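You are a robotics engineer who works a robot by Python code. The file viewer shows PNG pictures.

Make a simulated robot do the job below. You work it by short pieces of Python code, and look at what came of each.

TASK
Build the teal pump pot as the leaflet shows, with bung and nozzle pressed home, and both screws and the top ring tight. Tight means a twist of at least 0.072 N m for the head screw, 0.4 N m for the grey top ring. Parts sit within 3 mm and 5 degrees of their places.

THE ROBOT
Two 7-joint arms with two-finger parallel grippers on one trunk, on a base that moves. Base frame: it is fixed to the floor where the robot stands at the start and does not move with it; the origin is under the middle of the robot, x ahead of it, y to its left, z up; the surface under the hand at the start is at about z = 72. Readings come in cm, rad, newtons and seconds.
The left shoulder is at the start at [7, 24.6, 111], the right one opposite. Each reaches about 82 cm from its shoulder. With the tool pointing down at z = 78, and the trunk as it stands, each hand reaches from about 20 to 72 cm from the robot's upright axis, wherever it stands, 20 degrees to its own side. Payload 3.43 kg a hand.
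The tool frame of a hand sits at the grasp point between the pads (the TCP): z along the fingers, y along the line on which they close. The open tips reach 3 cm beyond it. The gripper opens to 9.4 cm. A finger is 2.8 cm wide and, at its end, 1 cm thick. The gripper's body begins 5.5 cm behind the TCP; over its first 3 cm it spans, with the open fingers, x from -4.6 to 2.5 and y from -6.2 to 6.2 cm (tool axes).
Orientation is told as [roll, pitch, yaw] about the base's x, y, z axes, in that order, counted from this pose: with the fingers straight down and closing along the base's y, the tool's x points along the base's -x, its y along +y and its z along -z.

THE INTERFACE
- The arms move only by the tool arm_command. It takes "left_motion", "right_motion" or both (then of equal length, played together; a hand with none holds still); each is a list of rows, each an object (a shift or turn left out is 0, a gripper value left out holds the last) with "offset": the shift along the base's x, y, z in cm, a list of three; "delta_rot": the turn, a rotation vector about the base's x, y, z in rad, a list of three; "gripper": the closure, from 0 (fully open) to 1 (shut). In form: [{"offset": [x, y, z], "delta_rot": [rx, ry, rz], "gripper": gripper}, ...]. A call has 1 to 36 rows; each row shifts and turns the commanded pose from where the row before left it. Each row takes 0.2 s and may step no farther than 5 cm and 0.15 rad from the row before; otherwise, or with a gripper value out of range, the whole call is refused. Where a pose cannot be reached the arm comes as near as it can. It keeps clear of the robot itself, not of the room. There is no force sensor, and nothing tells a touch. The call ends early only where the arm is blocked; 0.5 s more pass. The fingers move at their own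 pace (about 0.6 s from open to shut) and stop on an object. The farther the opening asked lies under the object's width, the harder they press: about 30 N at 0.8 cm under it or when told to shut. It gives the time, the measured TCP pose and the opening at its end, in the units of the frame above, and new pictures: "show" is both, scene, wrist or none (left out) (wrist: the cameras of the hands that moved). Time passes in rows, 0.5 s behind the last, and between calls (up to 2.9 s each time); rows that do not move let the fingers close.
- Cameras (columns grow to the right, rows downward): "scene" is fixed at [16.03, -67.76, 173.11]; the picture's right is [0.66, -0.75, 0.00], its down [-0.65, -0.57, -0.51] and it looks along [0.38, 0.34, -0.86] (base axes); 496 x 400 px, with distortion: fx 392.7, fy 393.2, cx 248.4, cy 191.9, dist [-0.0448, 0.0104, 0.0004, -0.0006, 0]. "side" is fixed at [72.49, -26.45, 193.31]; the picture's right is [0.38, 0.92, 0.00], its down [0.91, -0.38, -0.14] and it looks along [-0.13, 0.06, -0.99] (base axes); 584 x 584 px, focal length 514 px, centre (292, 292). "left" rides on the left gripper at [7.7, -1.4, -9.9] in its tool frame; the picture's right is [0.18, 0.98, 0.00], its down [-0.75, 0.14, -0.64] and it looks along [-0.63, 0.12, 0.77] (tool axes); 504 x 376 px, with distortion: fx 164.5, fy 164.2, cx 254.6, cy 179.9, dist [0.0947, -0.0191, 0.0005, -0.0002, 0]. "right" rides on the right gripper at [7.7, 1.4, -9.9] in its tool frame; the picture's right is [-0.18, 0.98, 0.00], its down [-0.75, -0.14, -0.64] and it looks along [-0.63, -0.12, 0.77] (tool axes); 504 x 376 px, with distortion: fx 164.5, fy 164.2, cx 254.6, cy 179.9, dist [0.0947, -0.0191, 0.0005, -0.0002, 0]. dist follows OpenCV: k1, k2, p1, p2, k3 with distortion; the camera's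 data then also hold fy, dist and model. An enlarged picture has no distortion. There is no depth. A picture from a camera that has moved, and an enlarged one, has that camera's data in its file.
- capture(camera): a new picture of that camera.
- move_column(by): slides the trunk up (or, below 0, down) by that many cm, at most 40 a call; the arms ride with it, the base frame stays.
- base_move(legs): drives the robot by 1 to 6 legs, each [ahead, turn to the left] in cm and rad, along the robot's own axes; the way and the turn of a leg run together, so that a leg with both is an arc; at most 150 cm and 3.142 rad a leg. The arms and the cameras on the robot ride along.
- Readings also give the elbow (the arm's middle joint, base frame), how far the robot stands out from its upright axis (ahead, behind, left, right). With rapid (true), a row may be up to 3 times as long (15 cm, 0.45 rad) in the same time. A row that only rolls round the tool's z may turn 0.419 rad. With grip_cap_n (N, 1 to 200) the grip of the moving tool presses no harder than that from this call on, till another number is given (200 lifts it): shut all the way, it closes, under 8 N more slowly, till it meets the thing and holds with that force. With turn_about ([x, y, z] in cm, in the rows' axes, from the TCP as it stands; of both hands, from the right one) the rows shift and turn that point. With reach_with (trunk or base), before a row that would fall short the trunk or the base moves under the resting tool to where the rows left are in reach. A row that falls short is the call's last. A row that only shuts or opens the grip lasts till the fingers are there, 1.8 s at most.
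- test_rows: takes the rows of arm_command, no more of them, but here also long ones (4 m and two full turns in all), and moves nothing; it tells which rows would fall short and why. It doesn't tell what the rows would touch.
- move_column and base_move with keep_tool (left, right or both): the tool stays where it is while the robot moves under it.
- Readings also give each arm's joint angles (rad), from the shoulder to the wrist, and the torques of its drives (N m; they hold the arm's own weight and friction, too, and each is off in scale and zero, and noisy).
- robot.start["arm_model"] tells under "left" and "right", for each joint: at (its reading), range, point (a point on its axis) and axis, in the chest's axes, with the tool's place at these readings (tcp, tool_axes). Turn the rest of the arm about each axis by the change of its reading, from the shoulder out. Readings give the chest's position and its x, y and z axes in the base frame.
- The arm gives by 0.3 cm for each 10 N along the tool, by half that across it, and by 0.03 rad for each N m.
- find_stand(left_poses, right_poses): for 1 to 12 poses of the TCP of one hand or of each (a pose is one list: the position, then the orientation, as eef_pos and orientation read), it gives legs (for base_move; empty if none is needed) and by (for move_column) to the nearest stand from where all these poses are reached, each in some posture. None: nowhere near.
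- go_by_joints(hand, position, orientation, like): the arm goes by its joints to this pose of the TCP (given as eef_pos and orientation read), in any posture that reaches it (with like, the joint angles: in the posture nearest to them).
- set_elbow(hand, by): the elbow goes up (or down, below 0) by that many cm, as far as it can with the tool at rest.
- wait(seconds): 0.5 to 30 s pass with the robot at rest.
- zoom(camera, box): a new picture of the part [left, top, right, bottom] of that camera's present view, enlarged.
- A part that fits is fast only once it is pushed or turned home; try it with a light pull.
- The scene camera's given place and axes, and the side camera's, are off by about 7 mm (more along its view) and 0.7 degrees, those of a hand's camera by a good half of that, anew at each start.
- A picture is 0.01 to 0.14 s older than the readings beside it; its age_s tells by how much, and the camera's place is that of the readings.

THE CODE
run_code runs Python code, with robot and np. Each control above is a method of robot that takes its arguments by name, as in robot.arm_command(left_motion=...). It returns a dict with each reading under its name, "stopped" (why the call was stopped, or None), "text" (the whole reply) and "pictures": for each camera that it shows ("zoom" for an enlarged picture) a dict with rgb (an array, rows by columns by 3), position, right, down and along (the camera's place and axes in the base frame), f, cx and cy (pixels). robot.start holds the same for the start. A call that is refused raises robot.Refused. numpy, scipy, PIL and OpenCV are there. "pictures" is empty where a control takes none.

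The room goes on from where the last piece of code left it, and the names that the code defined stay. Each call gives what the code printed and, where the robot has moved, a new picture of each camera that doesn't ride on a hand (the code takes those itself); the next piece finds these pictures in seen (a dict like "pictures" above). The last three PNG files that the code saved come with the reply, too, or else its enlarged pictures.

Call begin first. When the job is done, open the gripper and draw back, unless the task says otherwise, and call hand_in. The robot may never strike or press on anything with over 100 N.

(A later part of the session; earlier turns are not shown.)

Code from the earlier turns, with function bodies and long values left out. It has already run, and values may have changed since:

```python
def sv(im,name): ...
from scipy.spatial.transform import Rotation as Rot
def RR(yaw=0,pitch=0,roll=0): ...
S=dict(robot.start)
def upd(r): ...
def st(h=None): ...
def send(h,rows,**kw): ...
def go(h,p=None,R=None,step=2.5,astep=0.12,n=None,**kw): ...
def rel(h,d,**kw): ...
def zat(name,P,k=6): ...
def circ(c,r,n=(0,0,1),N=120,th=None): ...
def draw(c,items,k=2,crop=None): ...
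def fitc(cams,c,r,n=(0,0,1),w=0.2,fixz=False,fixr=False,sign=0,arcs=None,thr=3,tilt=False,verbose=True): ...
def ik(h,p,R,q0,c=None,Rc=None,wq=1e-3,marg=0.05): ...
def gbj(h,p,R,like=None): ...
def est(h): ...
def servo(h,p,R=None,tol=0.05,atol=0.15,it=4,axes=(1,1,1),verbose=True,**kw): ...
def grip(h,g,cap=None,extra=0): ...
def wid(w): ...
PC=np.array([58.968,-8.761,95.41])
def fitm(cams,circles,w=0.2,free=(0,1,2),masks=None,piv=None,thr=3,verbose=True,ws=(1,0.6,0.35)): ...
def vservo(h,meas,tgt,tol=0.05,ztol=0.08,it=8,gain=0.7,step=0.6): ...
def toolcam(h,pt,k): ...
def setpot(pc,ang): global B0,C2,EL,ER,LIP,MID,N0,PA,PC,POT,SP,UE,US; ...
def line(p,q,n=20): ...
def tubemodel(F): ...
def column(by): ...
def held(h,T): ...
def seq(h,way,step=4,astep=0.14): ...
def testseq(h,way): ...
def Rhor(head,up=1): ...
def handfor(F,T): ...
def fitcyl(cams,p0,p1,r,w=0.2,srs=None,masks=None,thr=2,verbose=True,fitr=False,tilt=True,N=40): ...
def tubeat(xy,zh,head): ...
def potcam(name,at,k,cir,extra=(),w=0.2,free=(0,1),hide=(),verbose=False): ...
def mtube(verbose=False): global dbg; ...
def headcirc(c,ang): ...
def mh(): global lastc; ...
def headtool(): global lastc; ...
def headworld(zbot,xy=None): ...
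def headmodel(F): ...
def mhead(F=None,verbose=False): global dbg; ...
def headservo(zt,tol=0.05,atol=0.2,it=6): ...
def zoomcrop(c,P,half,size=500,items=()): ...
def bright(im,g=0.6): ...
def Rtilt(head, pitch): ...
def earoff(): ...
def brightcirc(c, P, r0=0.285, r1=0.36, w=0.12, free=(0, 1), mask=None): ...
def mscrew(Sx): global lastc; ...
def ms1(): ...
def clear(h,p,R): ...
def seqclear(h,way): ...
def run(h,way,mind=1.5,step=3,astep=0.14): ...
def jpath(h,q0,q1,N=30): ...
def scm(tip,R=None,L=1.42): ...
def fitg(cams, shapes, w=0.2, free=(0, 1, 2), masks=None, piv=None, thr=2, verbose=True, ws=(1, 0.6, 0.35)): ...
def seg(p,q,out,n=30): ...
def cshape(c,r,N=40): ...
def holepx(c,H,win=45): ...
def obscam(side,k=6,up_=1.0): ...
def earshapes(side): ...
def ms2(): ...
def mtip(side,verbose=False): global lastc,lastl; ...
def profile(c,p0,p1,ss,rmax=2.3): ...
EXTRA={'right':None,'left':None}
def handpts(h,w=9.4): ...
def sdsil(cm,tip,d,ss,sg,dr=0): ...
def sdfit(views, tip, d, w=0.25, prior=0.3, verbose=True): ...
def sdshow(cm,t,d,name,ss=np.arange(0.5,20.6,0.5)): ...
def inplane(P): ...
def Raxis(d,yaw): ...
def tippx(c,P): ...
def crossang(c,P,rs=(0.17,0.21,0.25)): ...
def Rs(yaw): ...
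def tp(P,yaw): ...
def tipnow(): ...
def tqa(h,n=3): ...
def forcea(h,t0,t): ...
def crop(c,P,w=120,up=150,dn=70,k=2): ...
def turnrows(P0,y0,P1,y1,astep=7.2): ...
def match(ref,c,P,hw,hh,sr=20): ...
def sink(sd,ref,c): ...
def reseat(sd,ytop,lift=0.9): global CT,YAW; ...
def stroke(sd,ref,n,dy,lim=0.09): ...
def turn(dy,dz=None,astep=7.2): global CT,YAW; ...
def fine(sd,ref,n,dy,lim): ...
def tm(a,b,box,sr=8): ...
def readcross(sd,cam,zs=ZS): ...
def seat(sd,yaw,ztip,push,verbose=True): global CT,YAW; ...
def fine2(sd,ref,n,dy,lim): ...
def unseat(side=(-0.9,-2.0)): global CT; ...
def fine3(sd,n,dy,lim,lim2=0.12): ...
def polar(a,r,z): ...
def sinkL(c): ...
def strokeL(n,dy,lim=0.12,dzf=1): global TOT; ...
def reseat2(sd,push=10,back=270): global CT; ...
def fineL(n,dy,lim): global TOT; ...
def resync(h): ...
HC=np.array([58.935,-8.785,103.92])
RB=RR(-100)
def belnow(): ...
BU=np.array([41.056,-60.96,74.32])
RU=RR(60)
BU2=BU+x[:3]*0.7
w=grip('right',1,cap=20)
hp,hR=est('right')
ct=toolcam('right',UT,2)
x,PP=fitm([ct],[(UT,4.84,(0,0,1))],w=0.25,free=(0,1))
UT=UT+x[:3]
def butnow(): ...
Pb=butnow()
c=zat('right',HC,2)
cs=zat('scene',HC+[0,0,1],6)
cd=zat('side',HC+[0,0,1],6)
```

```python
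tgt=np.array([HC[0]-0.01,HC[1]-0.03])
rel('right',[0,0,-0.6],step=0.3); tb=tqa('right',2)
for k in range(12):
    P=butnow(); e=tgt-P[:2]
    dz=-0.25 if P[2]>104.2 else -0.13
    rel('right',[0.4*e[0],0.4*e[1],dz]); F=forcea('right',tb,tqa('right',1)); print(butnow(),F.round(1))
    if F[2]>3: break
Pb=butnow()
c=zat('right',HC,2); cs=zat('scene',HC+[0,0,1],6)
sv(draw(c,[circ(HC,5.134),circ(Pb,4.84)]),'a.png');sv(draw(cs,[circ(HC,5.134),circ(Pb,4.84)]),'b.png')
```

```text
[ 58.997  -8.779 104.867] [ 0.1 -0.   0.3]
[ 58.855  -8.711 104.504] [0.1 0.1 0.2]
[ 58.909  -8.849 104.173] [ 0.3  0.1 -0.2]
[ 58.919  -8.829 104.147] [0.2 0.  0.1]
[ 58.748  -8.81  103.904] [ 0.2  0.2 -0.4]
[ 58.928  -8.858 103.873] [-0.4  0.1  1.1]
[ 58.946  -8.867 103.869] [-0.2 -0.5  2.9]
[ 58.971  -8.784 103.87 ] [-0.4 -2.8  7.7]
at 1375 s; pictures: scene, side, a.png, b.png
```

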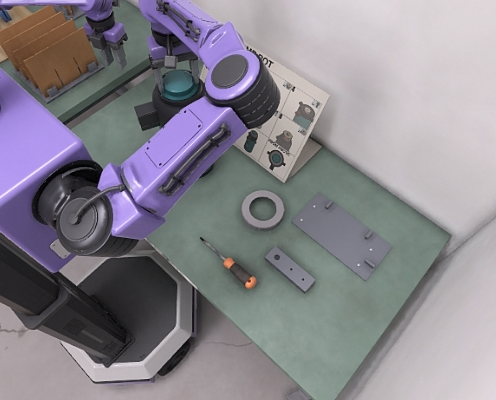

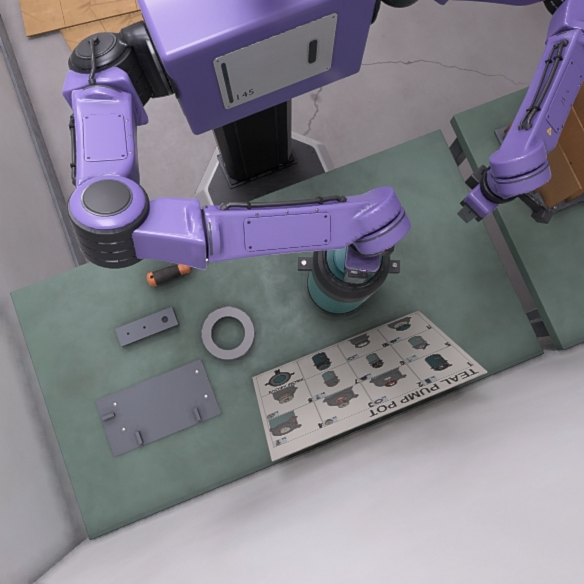

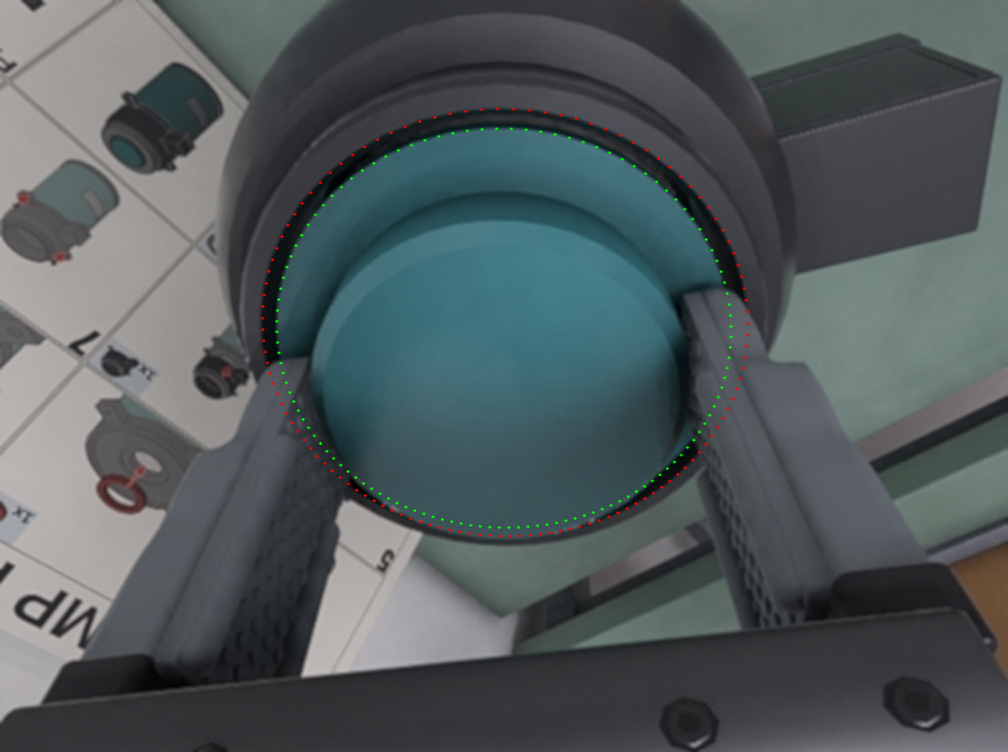

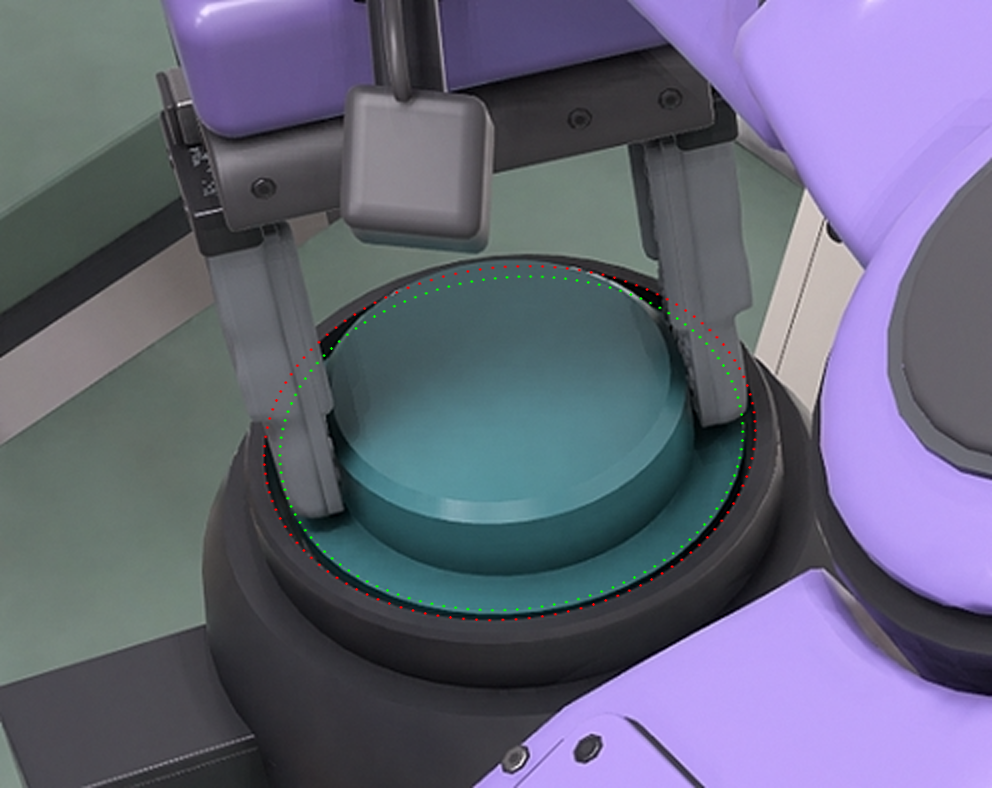

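```python
rel('right',[0,0,0.15]); print(grip('right',wid(8.5))); EXTRA['right']=None
rel('right',[0,0,3],step=1); POTH=105.9
run('right',[([57,-30,111],RU),([59.84,-38,95],RR(0))],mind=0.5)
cs=zat('scene',HC+[0,0,1],6); cd=zat('side',HC+[0,0,1],6)
x2,PP2=fitm([cs,cd],[(HC,5.134)],w=0.12,free=(0,1,2))
f1=fitc([cs,cd],HC-[0,0,0.1],4.84,w=0.12,tilt=True)
f2=fitc([cs,cd],HC+[0,0,1.65],3.45,w=0.15)
print('head',HC+x2[:3])
sv(draw(cs,PP2+[circ(f1[:3],f1[3]),circ(f2[:3],f2[3])]),'a.png'); sv(draw(cd,PP2+[circ(f1[:3],f1[3]),circ(f2[:3],f2[3])]),'b.png')
st('right')
```

```text
8.47
{'pot': 1.2, 'leaf': 18.8, 'table': 20.0, 'wall': 24.4} every row is in reach
fitm d [ 0.005 -0.004 -0.001] deg [0. 0. 0.] n [174, 200] med px 0.02
circle [ 59.001  -8.75  103.718] r 4.856 ('tilt deg', array([-0.062,  0.116])) n [92, 120] med px 0.04
circle [ 59.     -8.75  105.523] r 3.498  n [96, 120] med px 0.07
head [ 58.94   -8.789 103.919]
right [ 60.14 -38.12  94.92] [ 0.    0.23 -0.11] w 8.47 q [ 1.937  1.107  0.97   1.984 -1.089 -1.501  1.262] tq [12.18 -2.85  8.08 -0.8   0.1  -0.06 -0.05] elb [36.43, -59.54, 124.04]
at 1382 s; pictures: scene, side, a.png, b.png
```

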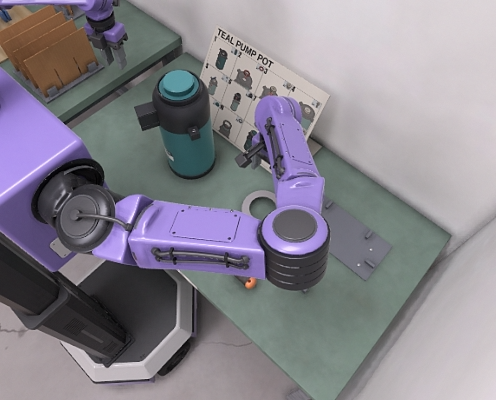

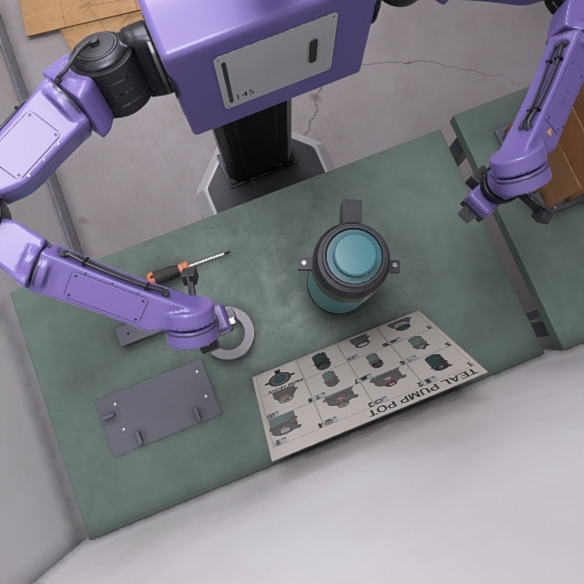

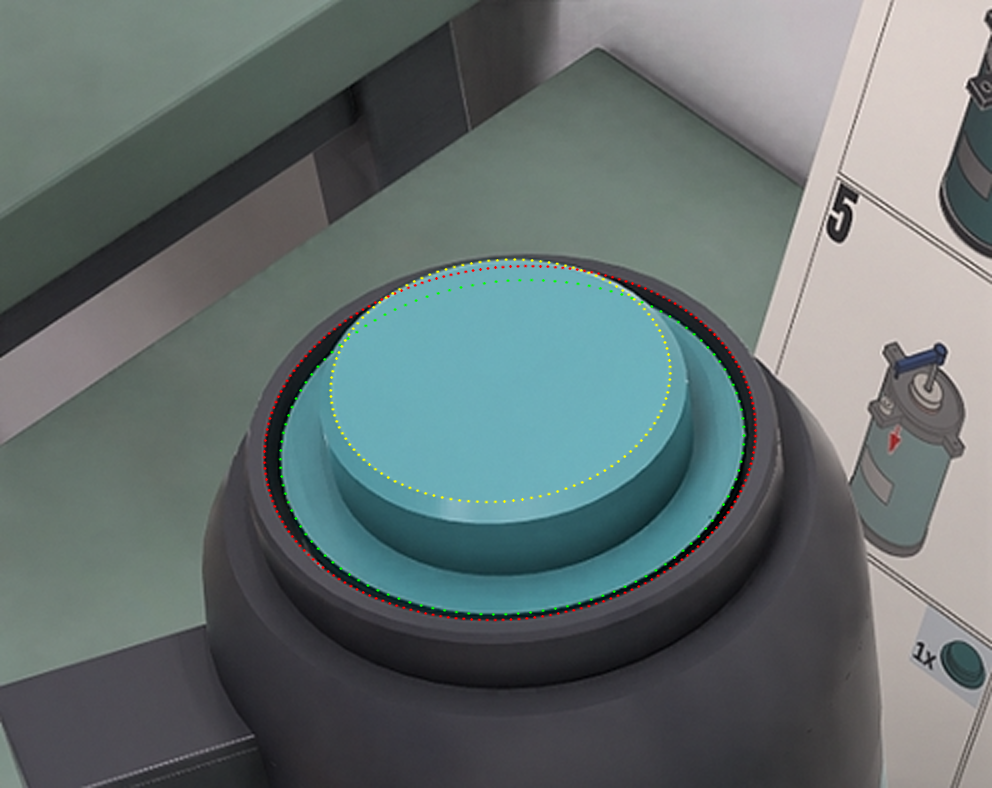

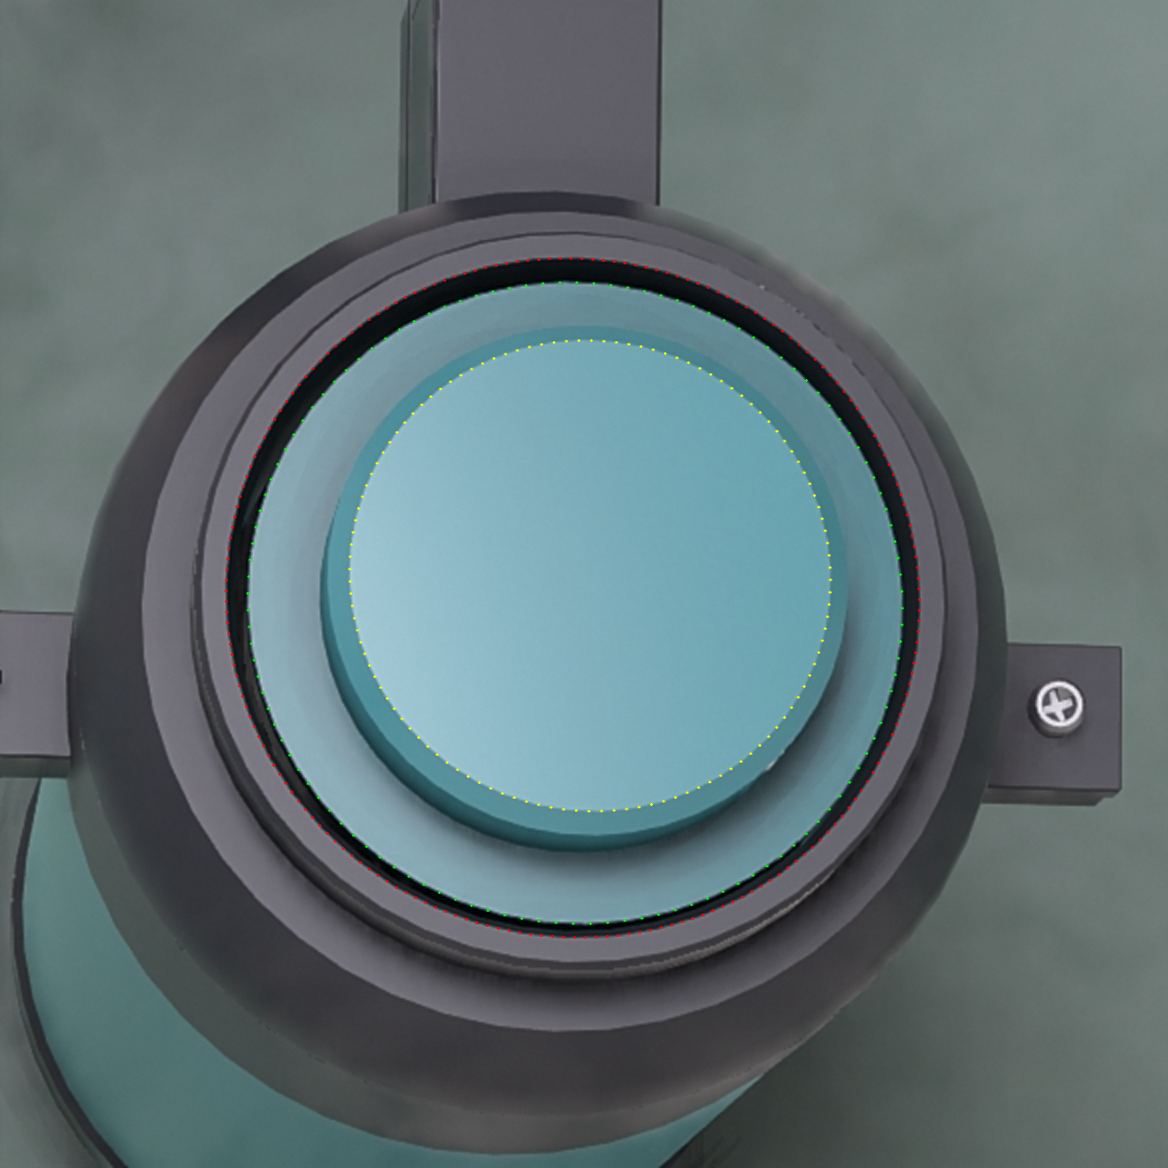

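```python
BC=np.array([59.0,-8.75,105.523]); HC=np.array([58.94,-8.789,103.92])
column(4); resync('left'); resync('right')
q0=np.array(S['left_joint angles']); q1,e=ik('left',[54,14,96],Rhor(-23),np.array([0.808,1.461,1.237,2.255,1.941,-1.15,-0.386])); print(q0,q1,e); jp=jpath('left',q0,q1); print(jp)
assert jp['pot']>3 and e<0.01
gbj('left',[54,14,96],Rhor(-23),like=q1); resync('left')
RO=Rhor(PA-180)
PH=lambda r,z=97.3: np.array([PC[0]+US[0]*r,PC[1]+US[1]*r,z])
way=[([46,9,97.3],RO),(PH(16.5),RO)]
print(seqclear('left',way),testseq('left',way)); print(testseq('left',way+[(PH(11.3),RO)]))
```

```text
None [14.62, -10.08, 123.98]
[ 1.288  1.232  1.796  2.087 -1.052 -1.929 -1.328] [ 0.811  1.459  1.24   2.253  1.942 -1.15  -0.384] 2.5478262996309017e-10
{'pot': 7.3, 'leaf': 24.2, 'table': 19.0, 'wall': 22.9, 'elbz': 118.9, 'elby': 43.0, 'elbx': 33.6, 'box': ([41.0, 3.0, 96.0], [58.0, 18.0, 112.0])}
code156:6: UserWarning: Gimbal lock detected. Setting third angle to zero since it is not possible to uniquely determine all angles.
  gbj('left',[54,14,96],Rhor(-23),like=q1); resync('left')
{'pot': 1.7, 'leaf': 24.2, 'table': 18.8, 'wall': 33.2} every row is in reach
every row is in reach
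at 1387 s; pictures: scene, side
```

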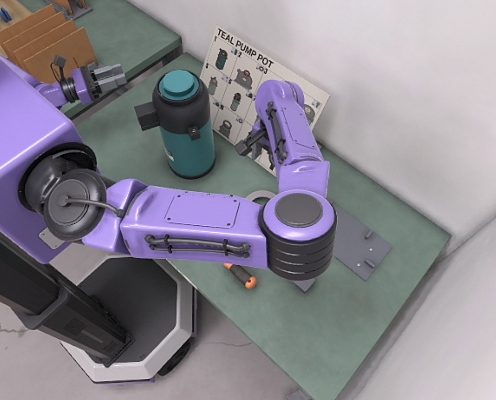

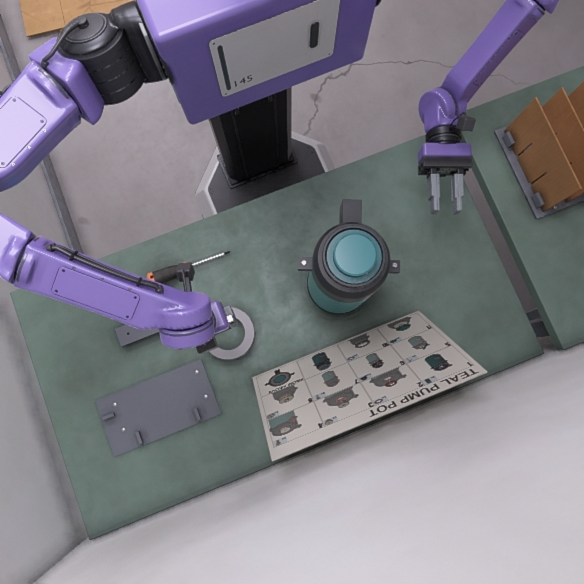

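```python
grip('left',wid(6.0))
run('left',[([45.5,9,97.3],RO),(PH(17),RO)],mind=1.5)
servo('left',PH(16.5),RO,tol=0.12,atol=0.5,it=2)
go('left',PH(12),RO,step=1.2); servo('left',PH(12),RO,tol=0.12,atol=0.5,it=1)
cl=zat('left',HC+[0,0,-1],2.2); sv(draw(cl,[circ(HC,5.5),circ(BC,3.5)]),'a.png')
RG=np.array([59.844,-37.0,74.07]); RQ=RR(60)
grip('right',wid(4.2))
run('right',[([59.5,-37.5,90],RQ),([RG[0],RG[1],80],RQ)])
c=zat('right',RG,1.8); cs=zat('scene',RG,7)
x,PP=fitm([c,cs],[(RG,3.93),(RG,6.0)],w=0.2,free=(0,1,2)); print(RG+x[:3])
sv(draw(c,PP),'b.png'); sv(draw(cs,PP),'c.png'); st('right')
```

```text
{'pot': 2.4, 'leaf': 24.2, 'table': 18.8, 'wall': 32.7} every row is in reach
servo 2 at [43.737 -2.064 97.239] err [0.107 0.044 0.061] [-0.294 -0.435 -0.253] cmd- [ 0.083  0.044 -0.211]
servo 1 at [47.995 -3.804 97.039] err [-0.045 -0.056  0.261] [ 0.061 -0.058  0.237] cmd- [ 0.017  0.001 -0.219]
{'pot': 11.8, 'leaf': 9.3, 'table': 5.0, 'wall': 23.5} every row is in reach
fitm d [-0.002 -0.016  0.062] deg [0. 0. 0.] n [119, 153, 18, 27] med px 0.02
[ 59.842 -37.016  74.132]
right [ 59.85 -36.83  80.34] [-0.23  0.11 60.16] w 4.16 q [ 1.447  0.885  0.986  1.7   -1.491 -1.066  0.148] tq [12.51  1.06  6.57  0.63 -0.07  0.11  0.01] elb [41.5, -55.6, 120.34]
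at 1398 s; pictures: scene, side, a.png, b.png, c.png
```

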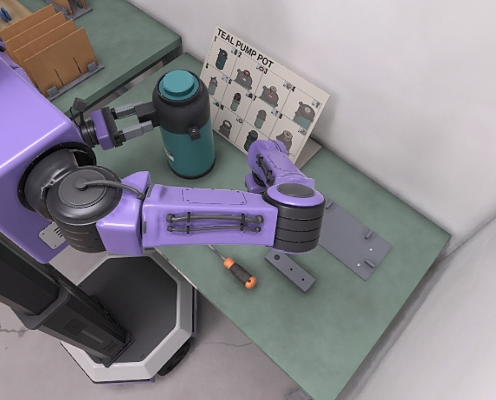

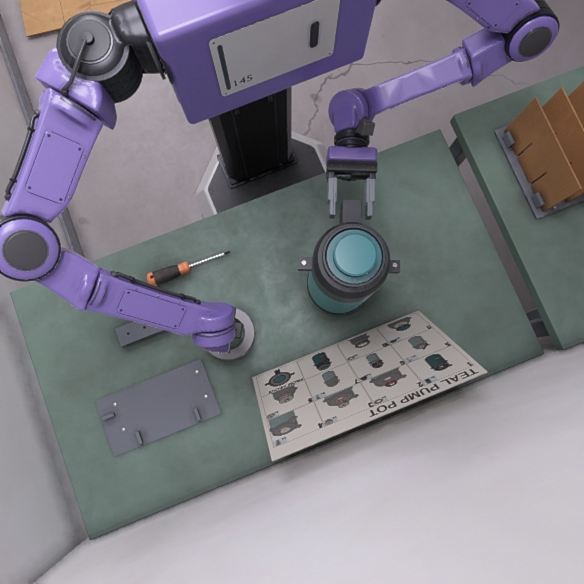

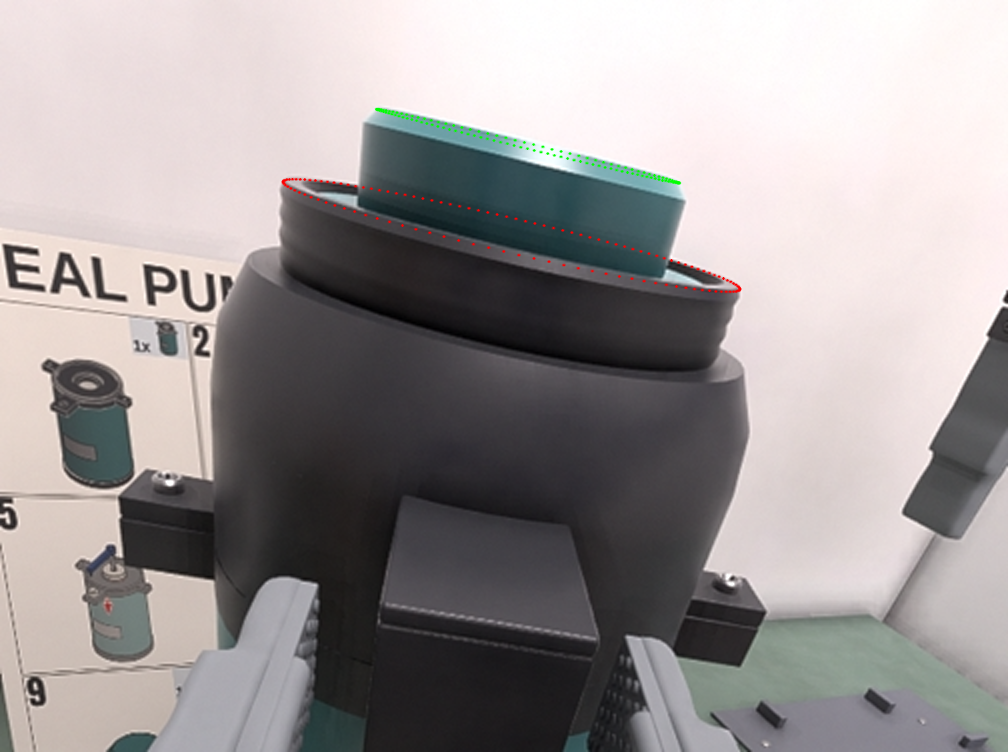

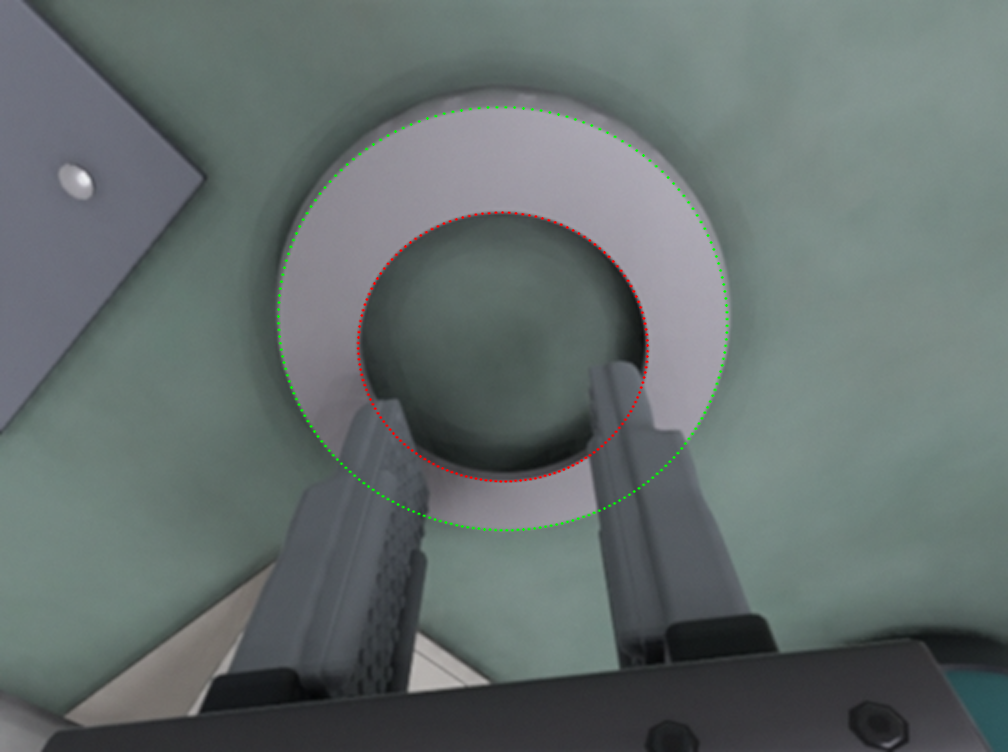

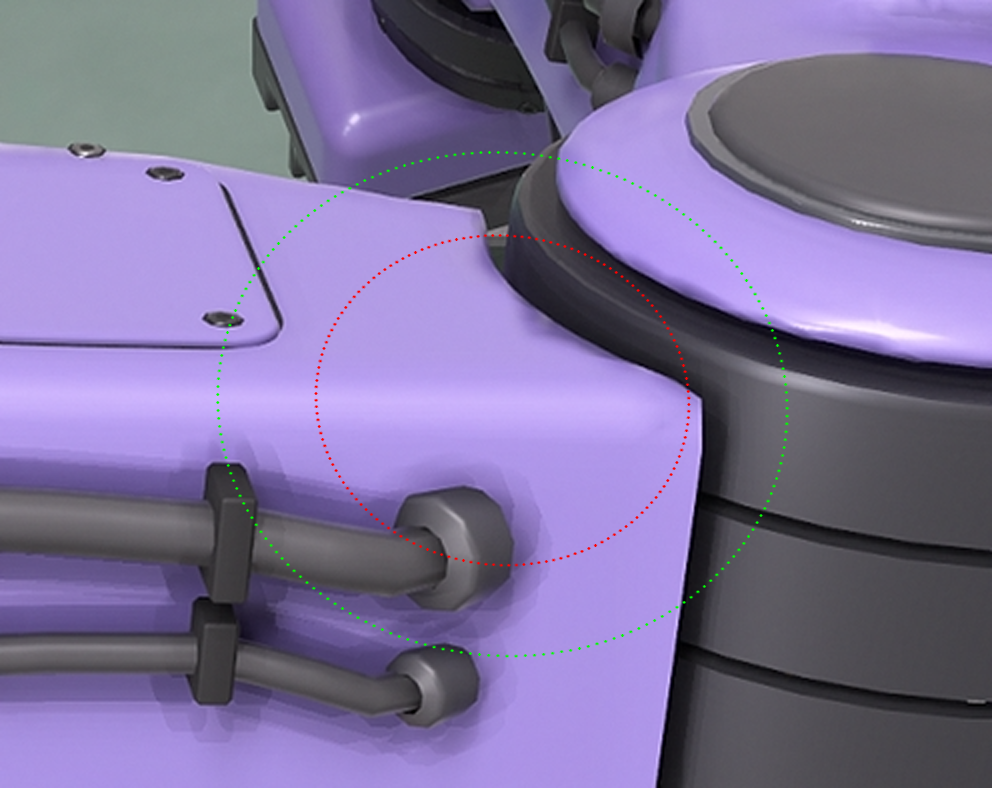

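```python
RG=np.array([59.842,-37.016,74.10])
servo('right',[RG[0],RG[1],78.0],RQ,tol=0.1,atol=0.3,it=2)
rel('right',[0,0,-1.6],step=0.6); servo('right',[RG[0],RG[1],76.38],RQ,tol=0.08,atol=0.3,it=4)
print(grip('right',wid(4.9)))
w=grip('right',0,cap=20); print(w); upd(robot.wait(seconds=1)); print(S['right_grip_width'])
hp,hR=est('right'); GT=hR.T@(RG-hp); print('ring top in tool',GT)
def ringtool(show=None):
    ct=toolcam('right',GT,1.8)
    x,PP=fitm([ct],[(GT,3.93),(GT,6.0)],w=0.25,free=(0,1,2,3,4),verbose=False); print('ring in tool',GT+x[:3],np.degrees(x[3:]))
    if show: sv(draw(ct,PP),show)
    return x
ringtool('a.png')
rel('right',[0,0,1.2],step=0.4); upd(robot.wait(seconds=3)); x=ringtool('b.png'); print(S['right_grip_width'])
```

```text
servo 2 at [ 59.778 -36.998  77.914] err [ 0.064 -0.018  0.086] [0.055 0.15  0.322] cmd- [ 0.126 -0.057 -0.167]
servo 4 at [ 59.891 -36.982  76.463] err [-0.049 -0.034 -0.083] [ 0.192  0.185 -0.065] cmd- [ 0.031  0.066 -0.152]
4.86
5.74
5.74
ring top in tool [ 0.079 -0.002  2.342]
ring in tool [ 0.046 -0.019  2.352] [-0.191 -0.021  0.   ]
ring in tool [ 0.042 -0.016  2.359] [-0.223 -0.098  0.   ]
5.74
at 1415 s; pictures: scene, side, a.png, b.png
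```

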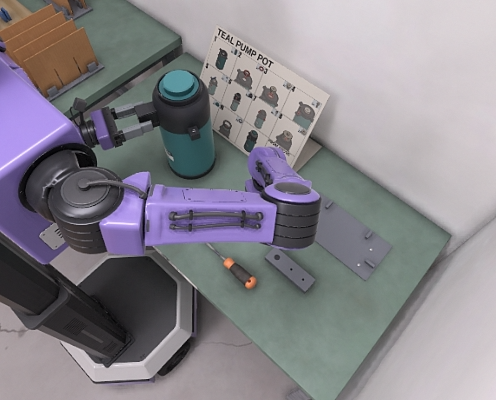

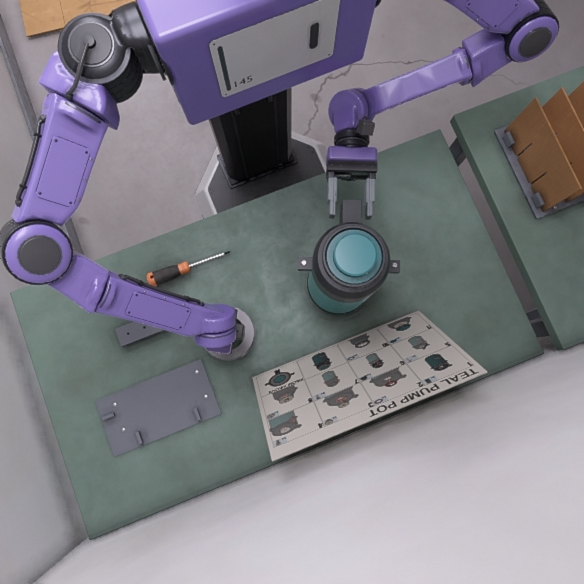

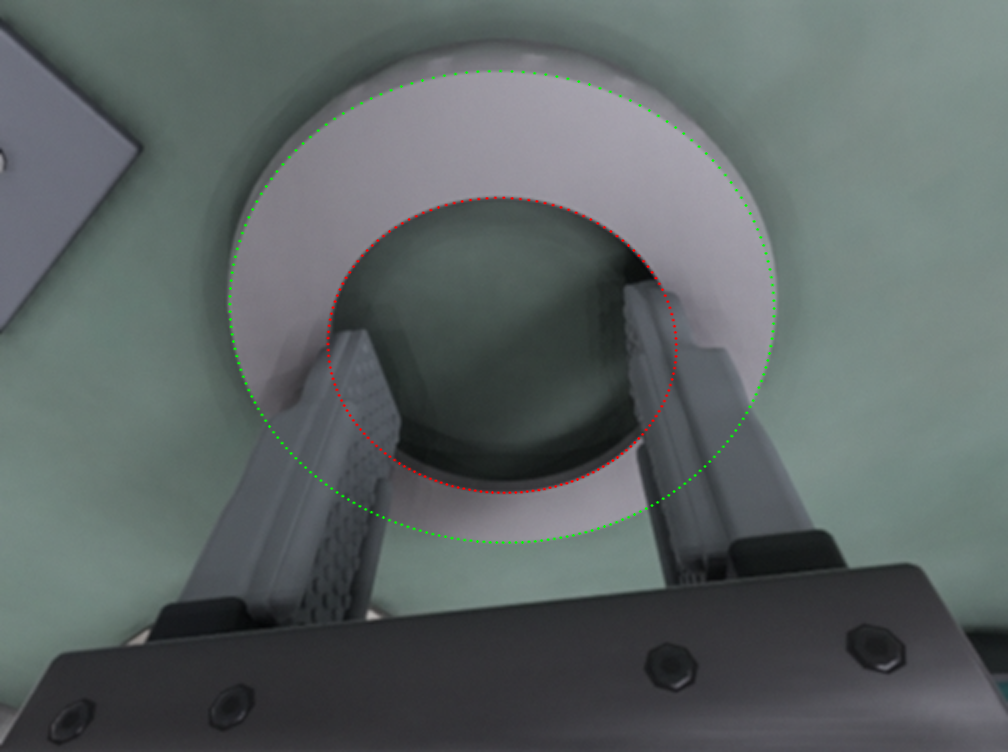

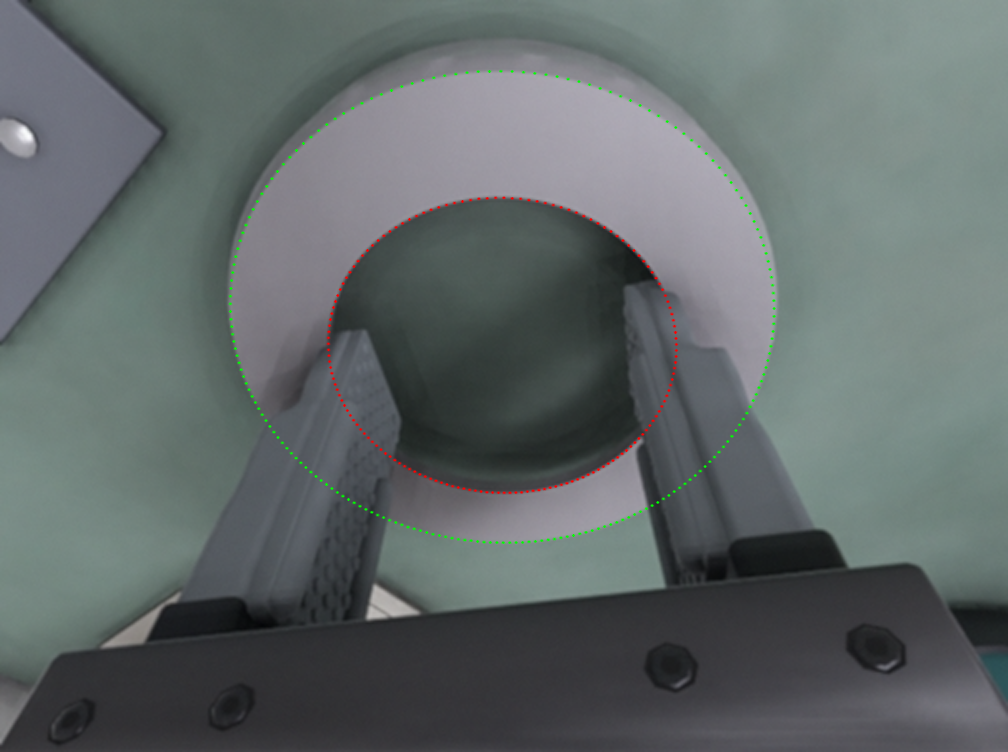

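```python
send('right',[{'offset':[0,0,d]} for d in (2.5,-2.5,2.5,-2.5)]); upd(robot.wait(seconds=8)); x=ringtool(); assert abs(x[2])<0.08
GT=GT+x[:3]
EXTRA['right']=np.vstack([circ([0,0,4.45],6.15,N=16),circ([0,0,2.35],6.15,N=16)])
run('right',[([59,-37,92],RQ),([58.5,-30,112.5],RQ),([HC[0],HC[1],112.5],RQ)],step=2.2)
x=ringtool('a.png')
def ringnow():
    hp,hR=est('right'); return hp+hR@GT
Pr=ringnow(); print(Pr)
cl=zat('left',HC+[0,0,1.5],2.2); sv(draw(cl,[circ(HC,5.5),circ(Pr,6.0),circ(Pr-[0,0,2.07],6.15)]),'b.png')
```

```text
ring in tool [ 0.04  -0.013  2.357] [-0.224 -0.07   0.   ]
{'pot': 2.1, 'leaf': 4.9, 'table': 1.0, 'wall': 23.4} every row is in reach
Traceback (most recent call last):
  File "code159", line 5, in <module>
    run('right',[([59,-37,92],RQ),([58.5,-30,112.5],RQ),([HC[0],HC[1],112.5],RQ)],step=2.2)
    ~~~^^^^^^^^^^^^^^^^^^^^^^^^^^^^^^^^^^^^^^^^^^^^^^^^^^^^^^^^^^^^^^^^^^^^^^^^^^^^^^^^^^^^
  File "code77", line 19, in run
    assert min(c.values())>=mind and 'every row' in t
           ^^^^^^^^^^^^^^^^^^^^^^^^^^^^^^^^^^^^^^^^^^
AssertionError
at 1426 s; pictures: scene, side, 3189_zoom.png
```

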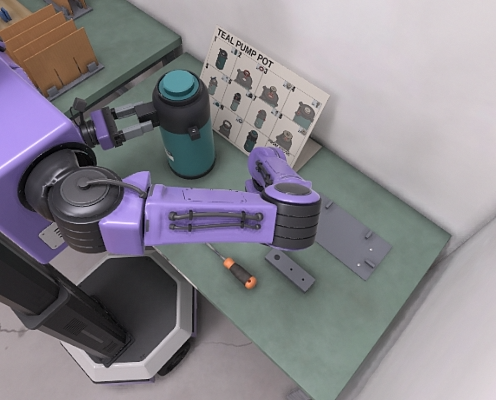

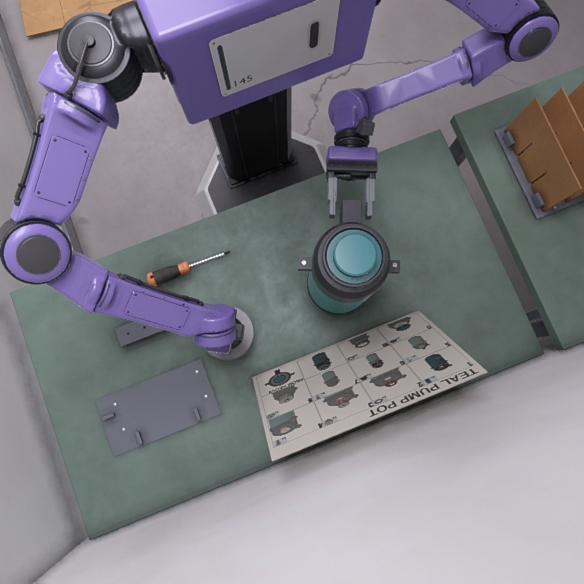

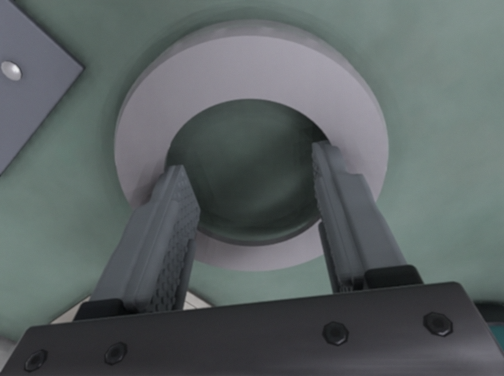

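```python
rel('right',[0,0,3],step=1.5)
run('right',[([59,-37,92],RQ),([58.5,-30,112.5],RQ),([HC[0],HC[1],112.5],RQ)],step=2.2)
x=ringtool('a.png')
def ringnow():
    hp,hR=est('right'); return hp+hR@GT
Pr=ringnow(); print(Pr)
cl=zat('left',HC+[0,0,1.5],2.2); sv(draw(cl,[circ(HC,5.5),circ(Pr,6.0),circ(Pr-[0,0,2.07],6.15)]),'b.png')
```

```text
{'pot': 2.1, 'leaf': 6.5, 'table': 4.0, 'wall': 23.4} every row is in reach
ring in tool [ 0.041 -0.012  2.35 ] [-0.378 -0.012  0.   ]
[ 58.828  -8.821 110.117]
at 1436 s; pictures: scene, side, a.png, b.png
```

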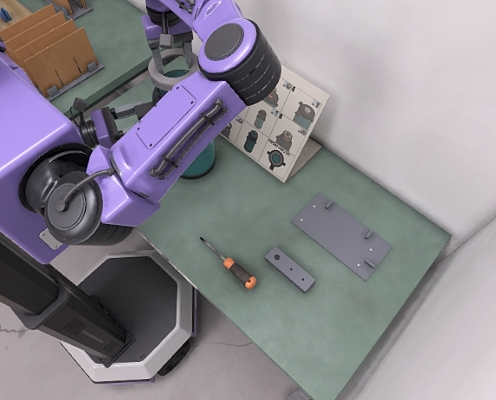

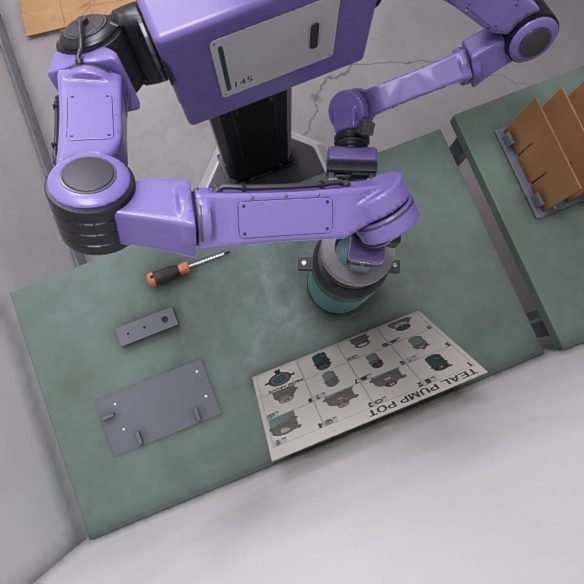

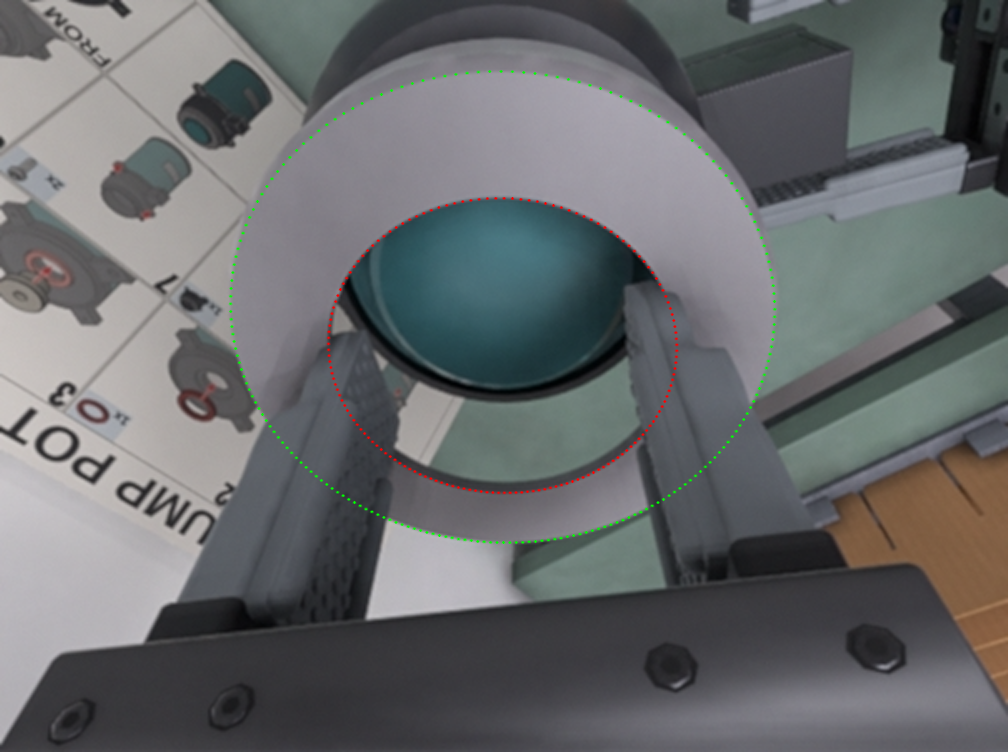

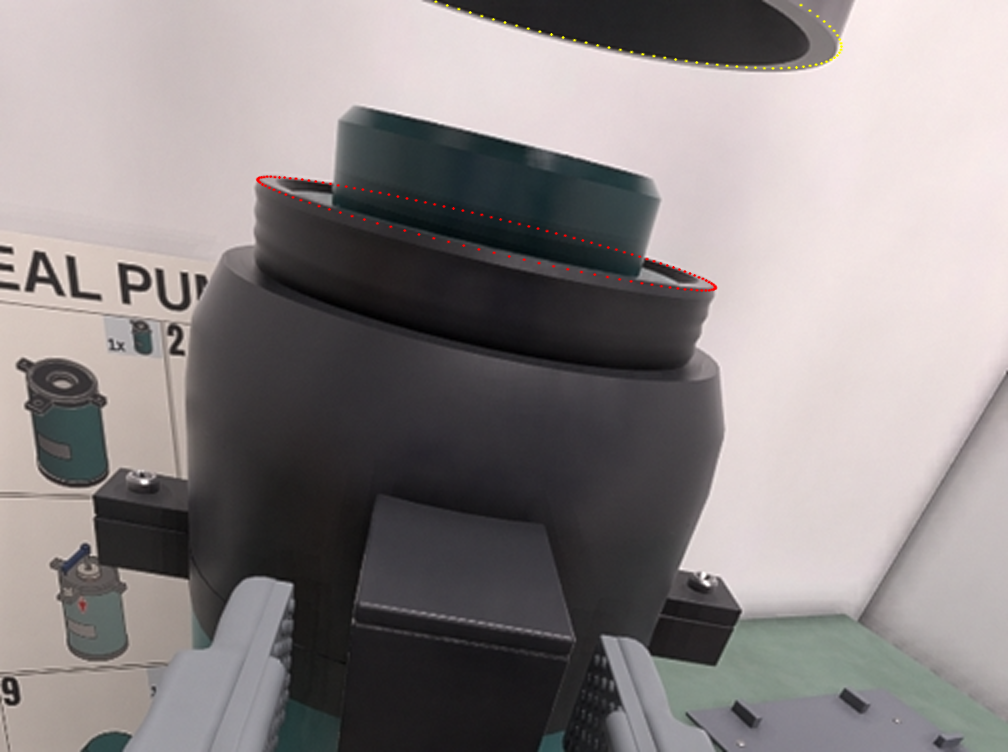

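```python
rel('right',[0.1,0.03,-3.0],step=1)
servo('right',HC+[0,0,0]*1+[-0.0,0,5.35],RQ,tol=0.2,atol=0.25,it=2)
vservo('right',ringnow,[HC[0]+0.01,HC[1],106.6],tol=0.05,ztol=0.12,it=6,gain=0.6)
def ringviews():
    Pr=ringnow(); hp,hR=est('right')
    c=zat('right',Pr,1.8); cl=zat('left',HC+[0,0,0.5],2.4); cd=zat('side',HC+[0,0,1],6)
    xb,PB=fitm([c],[(BC,3.498)],w=0.15,free=(0,1),verbose=False); xr,PR_=fitm([c],[(Pr,3.93),(Pr,6.0)],w=0.15,free=(0,1),verbose=False)
    print('right cam: ring-head',(Pr+xr[:3]-(HC+xb[:3]))[:2],'tilt',np.degrees(Rot.from_matrix(hR@RQ.T).as_rotvec()))
    a0,a1,ra=fitcyl([cl],HC-[0,0,1.4],HC-[0,0,0.2],5.56,w=0.2,fitr=True,tilt=False,verbose=False)
    b0,b1,rb=fitcyl([cl],Pr-[0,0,1.8],Pr-[0,0,0.4],6.15,w=0.2,fitr=True,tilt=False,verbose=False)
    v=(HC-cl.C)*[1,1,0]; v/=np.linalg.norm(v); n=np.cross([0,0,1],v); print('left cam: lateral ring-head %.3f'%((b0-a0)@n),n,'r',ra,rb)
    sv(draw(c,PB+PR_),'a.png'); sv(draw(cl,[circ(HC,5.5),circ(Pr,6.0),circ(Pr-[0,0,2.07],6.15)]),'b.png'); sv(draw(cd,[circ(HC-[0,0,1.6],6.3),circ(Pr,6.0),circ(Pr,3.93)]),'c.png')
ringviews()
```

```text
servo 2 at [ 58.991  -8.748 109.135] err [-0.051 -0.041  0.135] [ 0.474 -0.115 -0.045] cmd- [-0.011 -0.175  0.034]
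  vs 0 [ 58.978  -8.813 106.784] e [-0.028  0.024 -0.184] cmd [ 58.98   -8.923 109.169]
  vs 1 [ 58.913  -8.846 106.75 ] e [ 0.037  0.057 -0.15 ] cmd [ 58.963  -8.908 109.059]
  vs 2 [ 58.915  -8.841 106.73 ] e [ 0.035  0.052 -0.13 ] cmd [ 58.985  -8.874 108.969]
  vs 3 [ 58.948  -8.853 106.653] e [ 0.002  0.064 -0.053] cmd [ 59.006  -8.843 108.891]
  vs 4 [ 58.943  -8.852 106.638] e [ 0.007  0.063 -0.038] cmd [ 59.007  -8.805 108.859]
  vs 5 [ 58.943  -8.852 106.644] e [ 0.007  0.063 -0.044] cmd [ 59.012  -8.767 108.836]
  vs 6 [ 58.963  -8.84  106.608] e [-0.013  0.051 -0.008] cmd [ 59.016  -8.729 108.81 ]
right cam: ring-head [ 0.013 -0.018] tilt [-0.499  0.079  0.058]
left cam: lateral ring-head 0.025 [ 0.471  0.882 -0.   ] r 5.522789058950733 6.137923919267365
at 1445 s; pictures: scene, side, a.png, b.png, c.png
```

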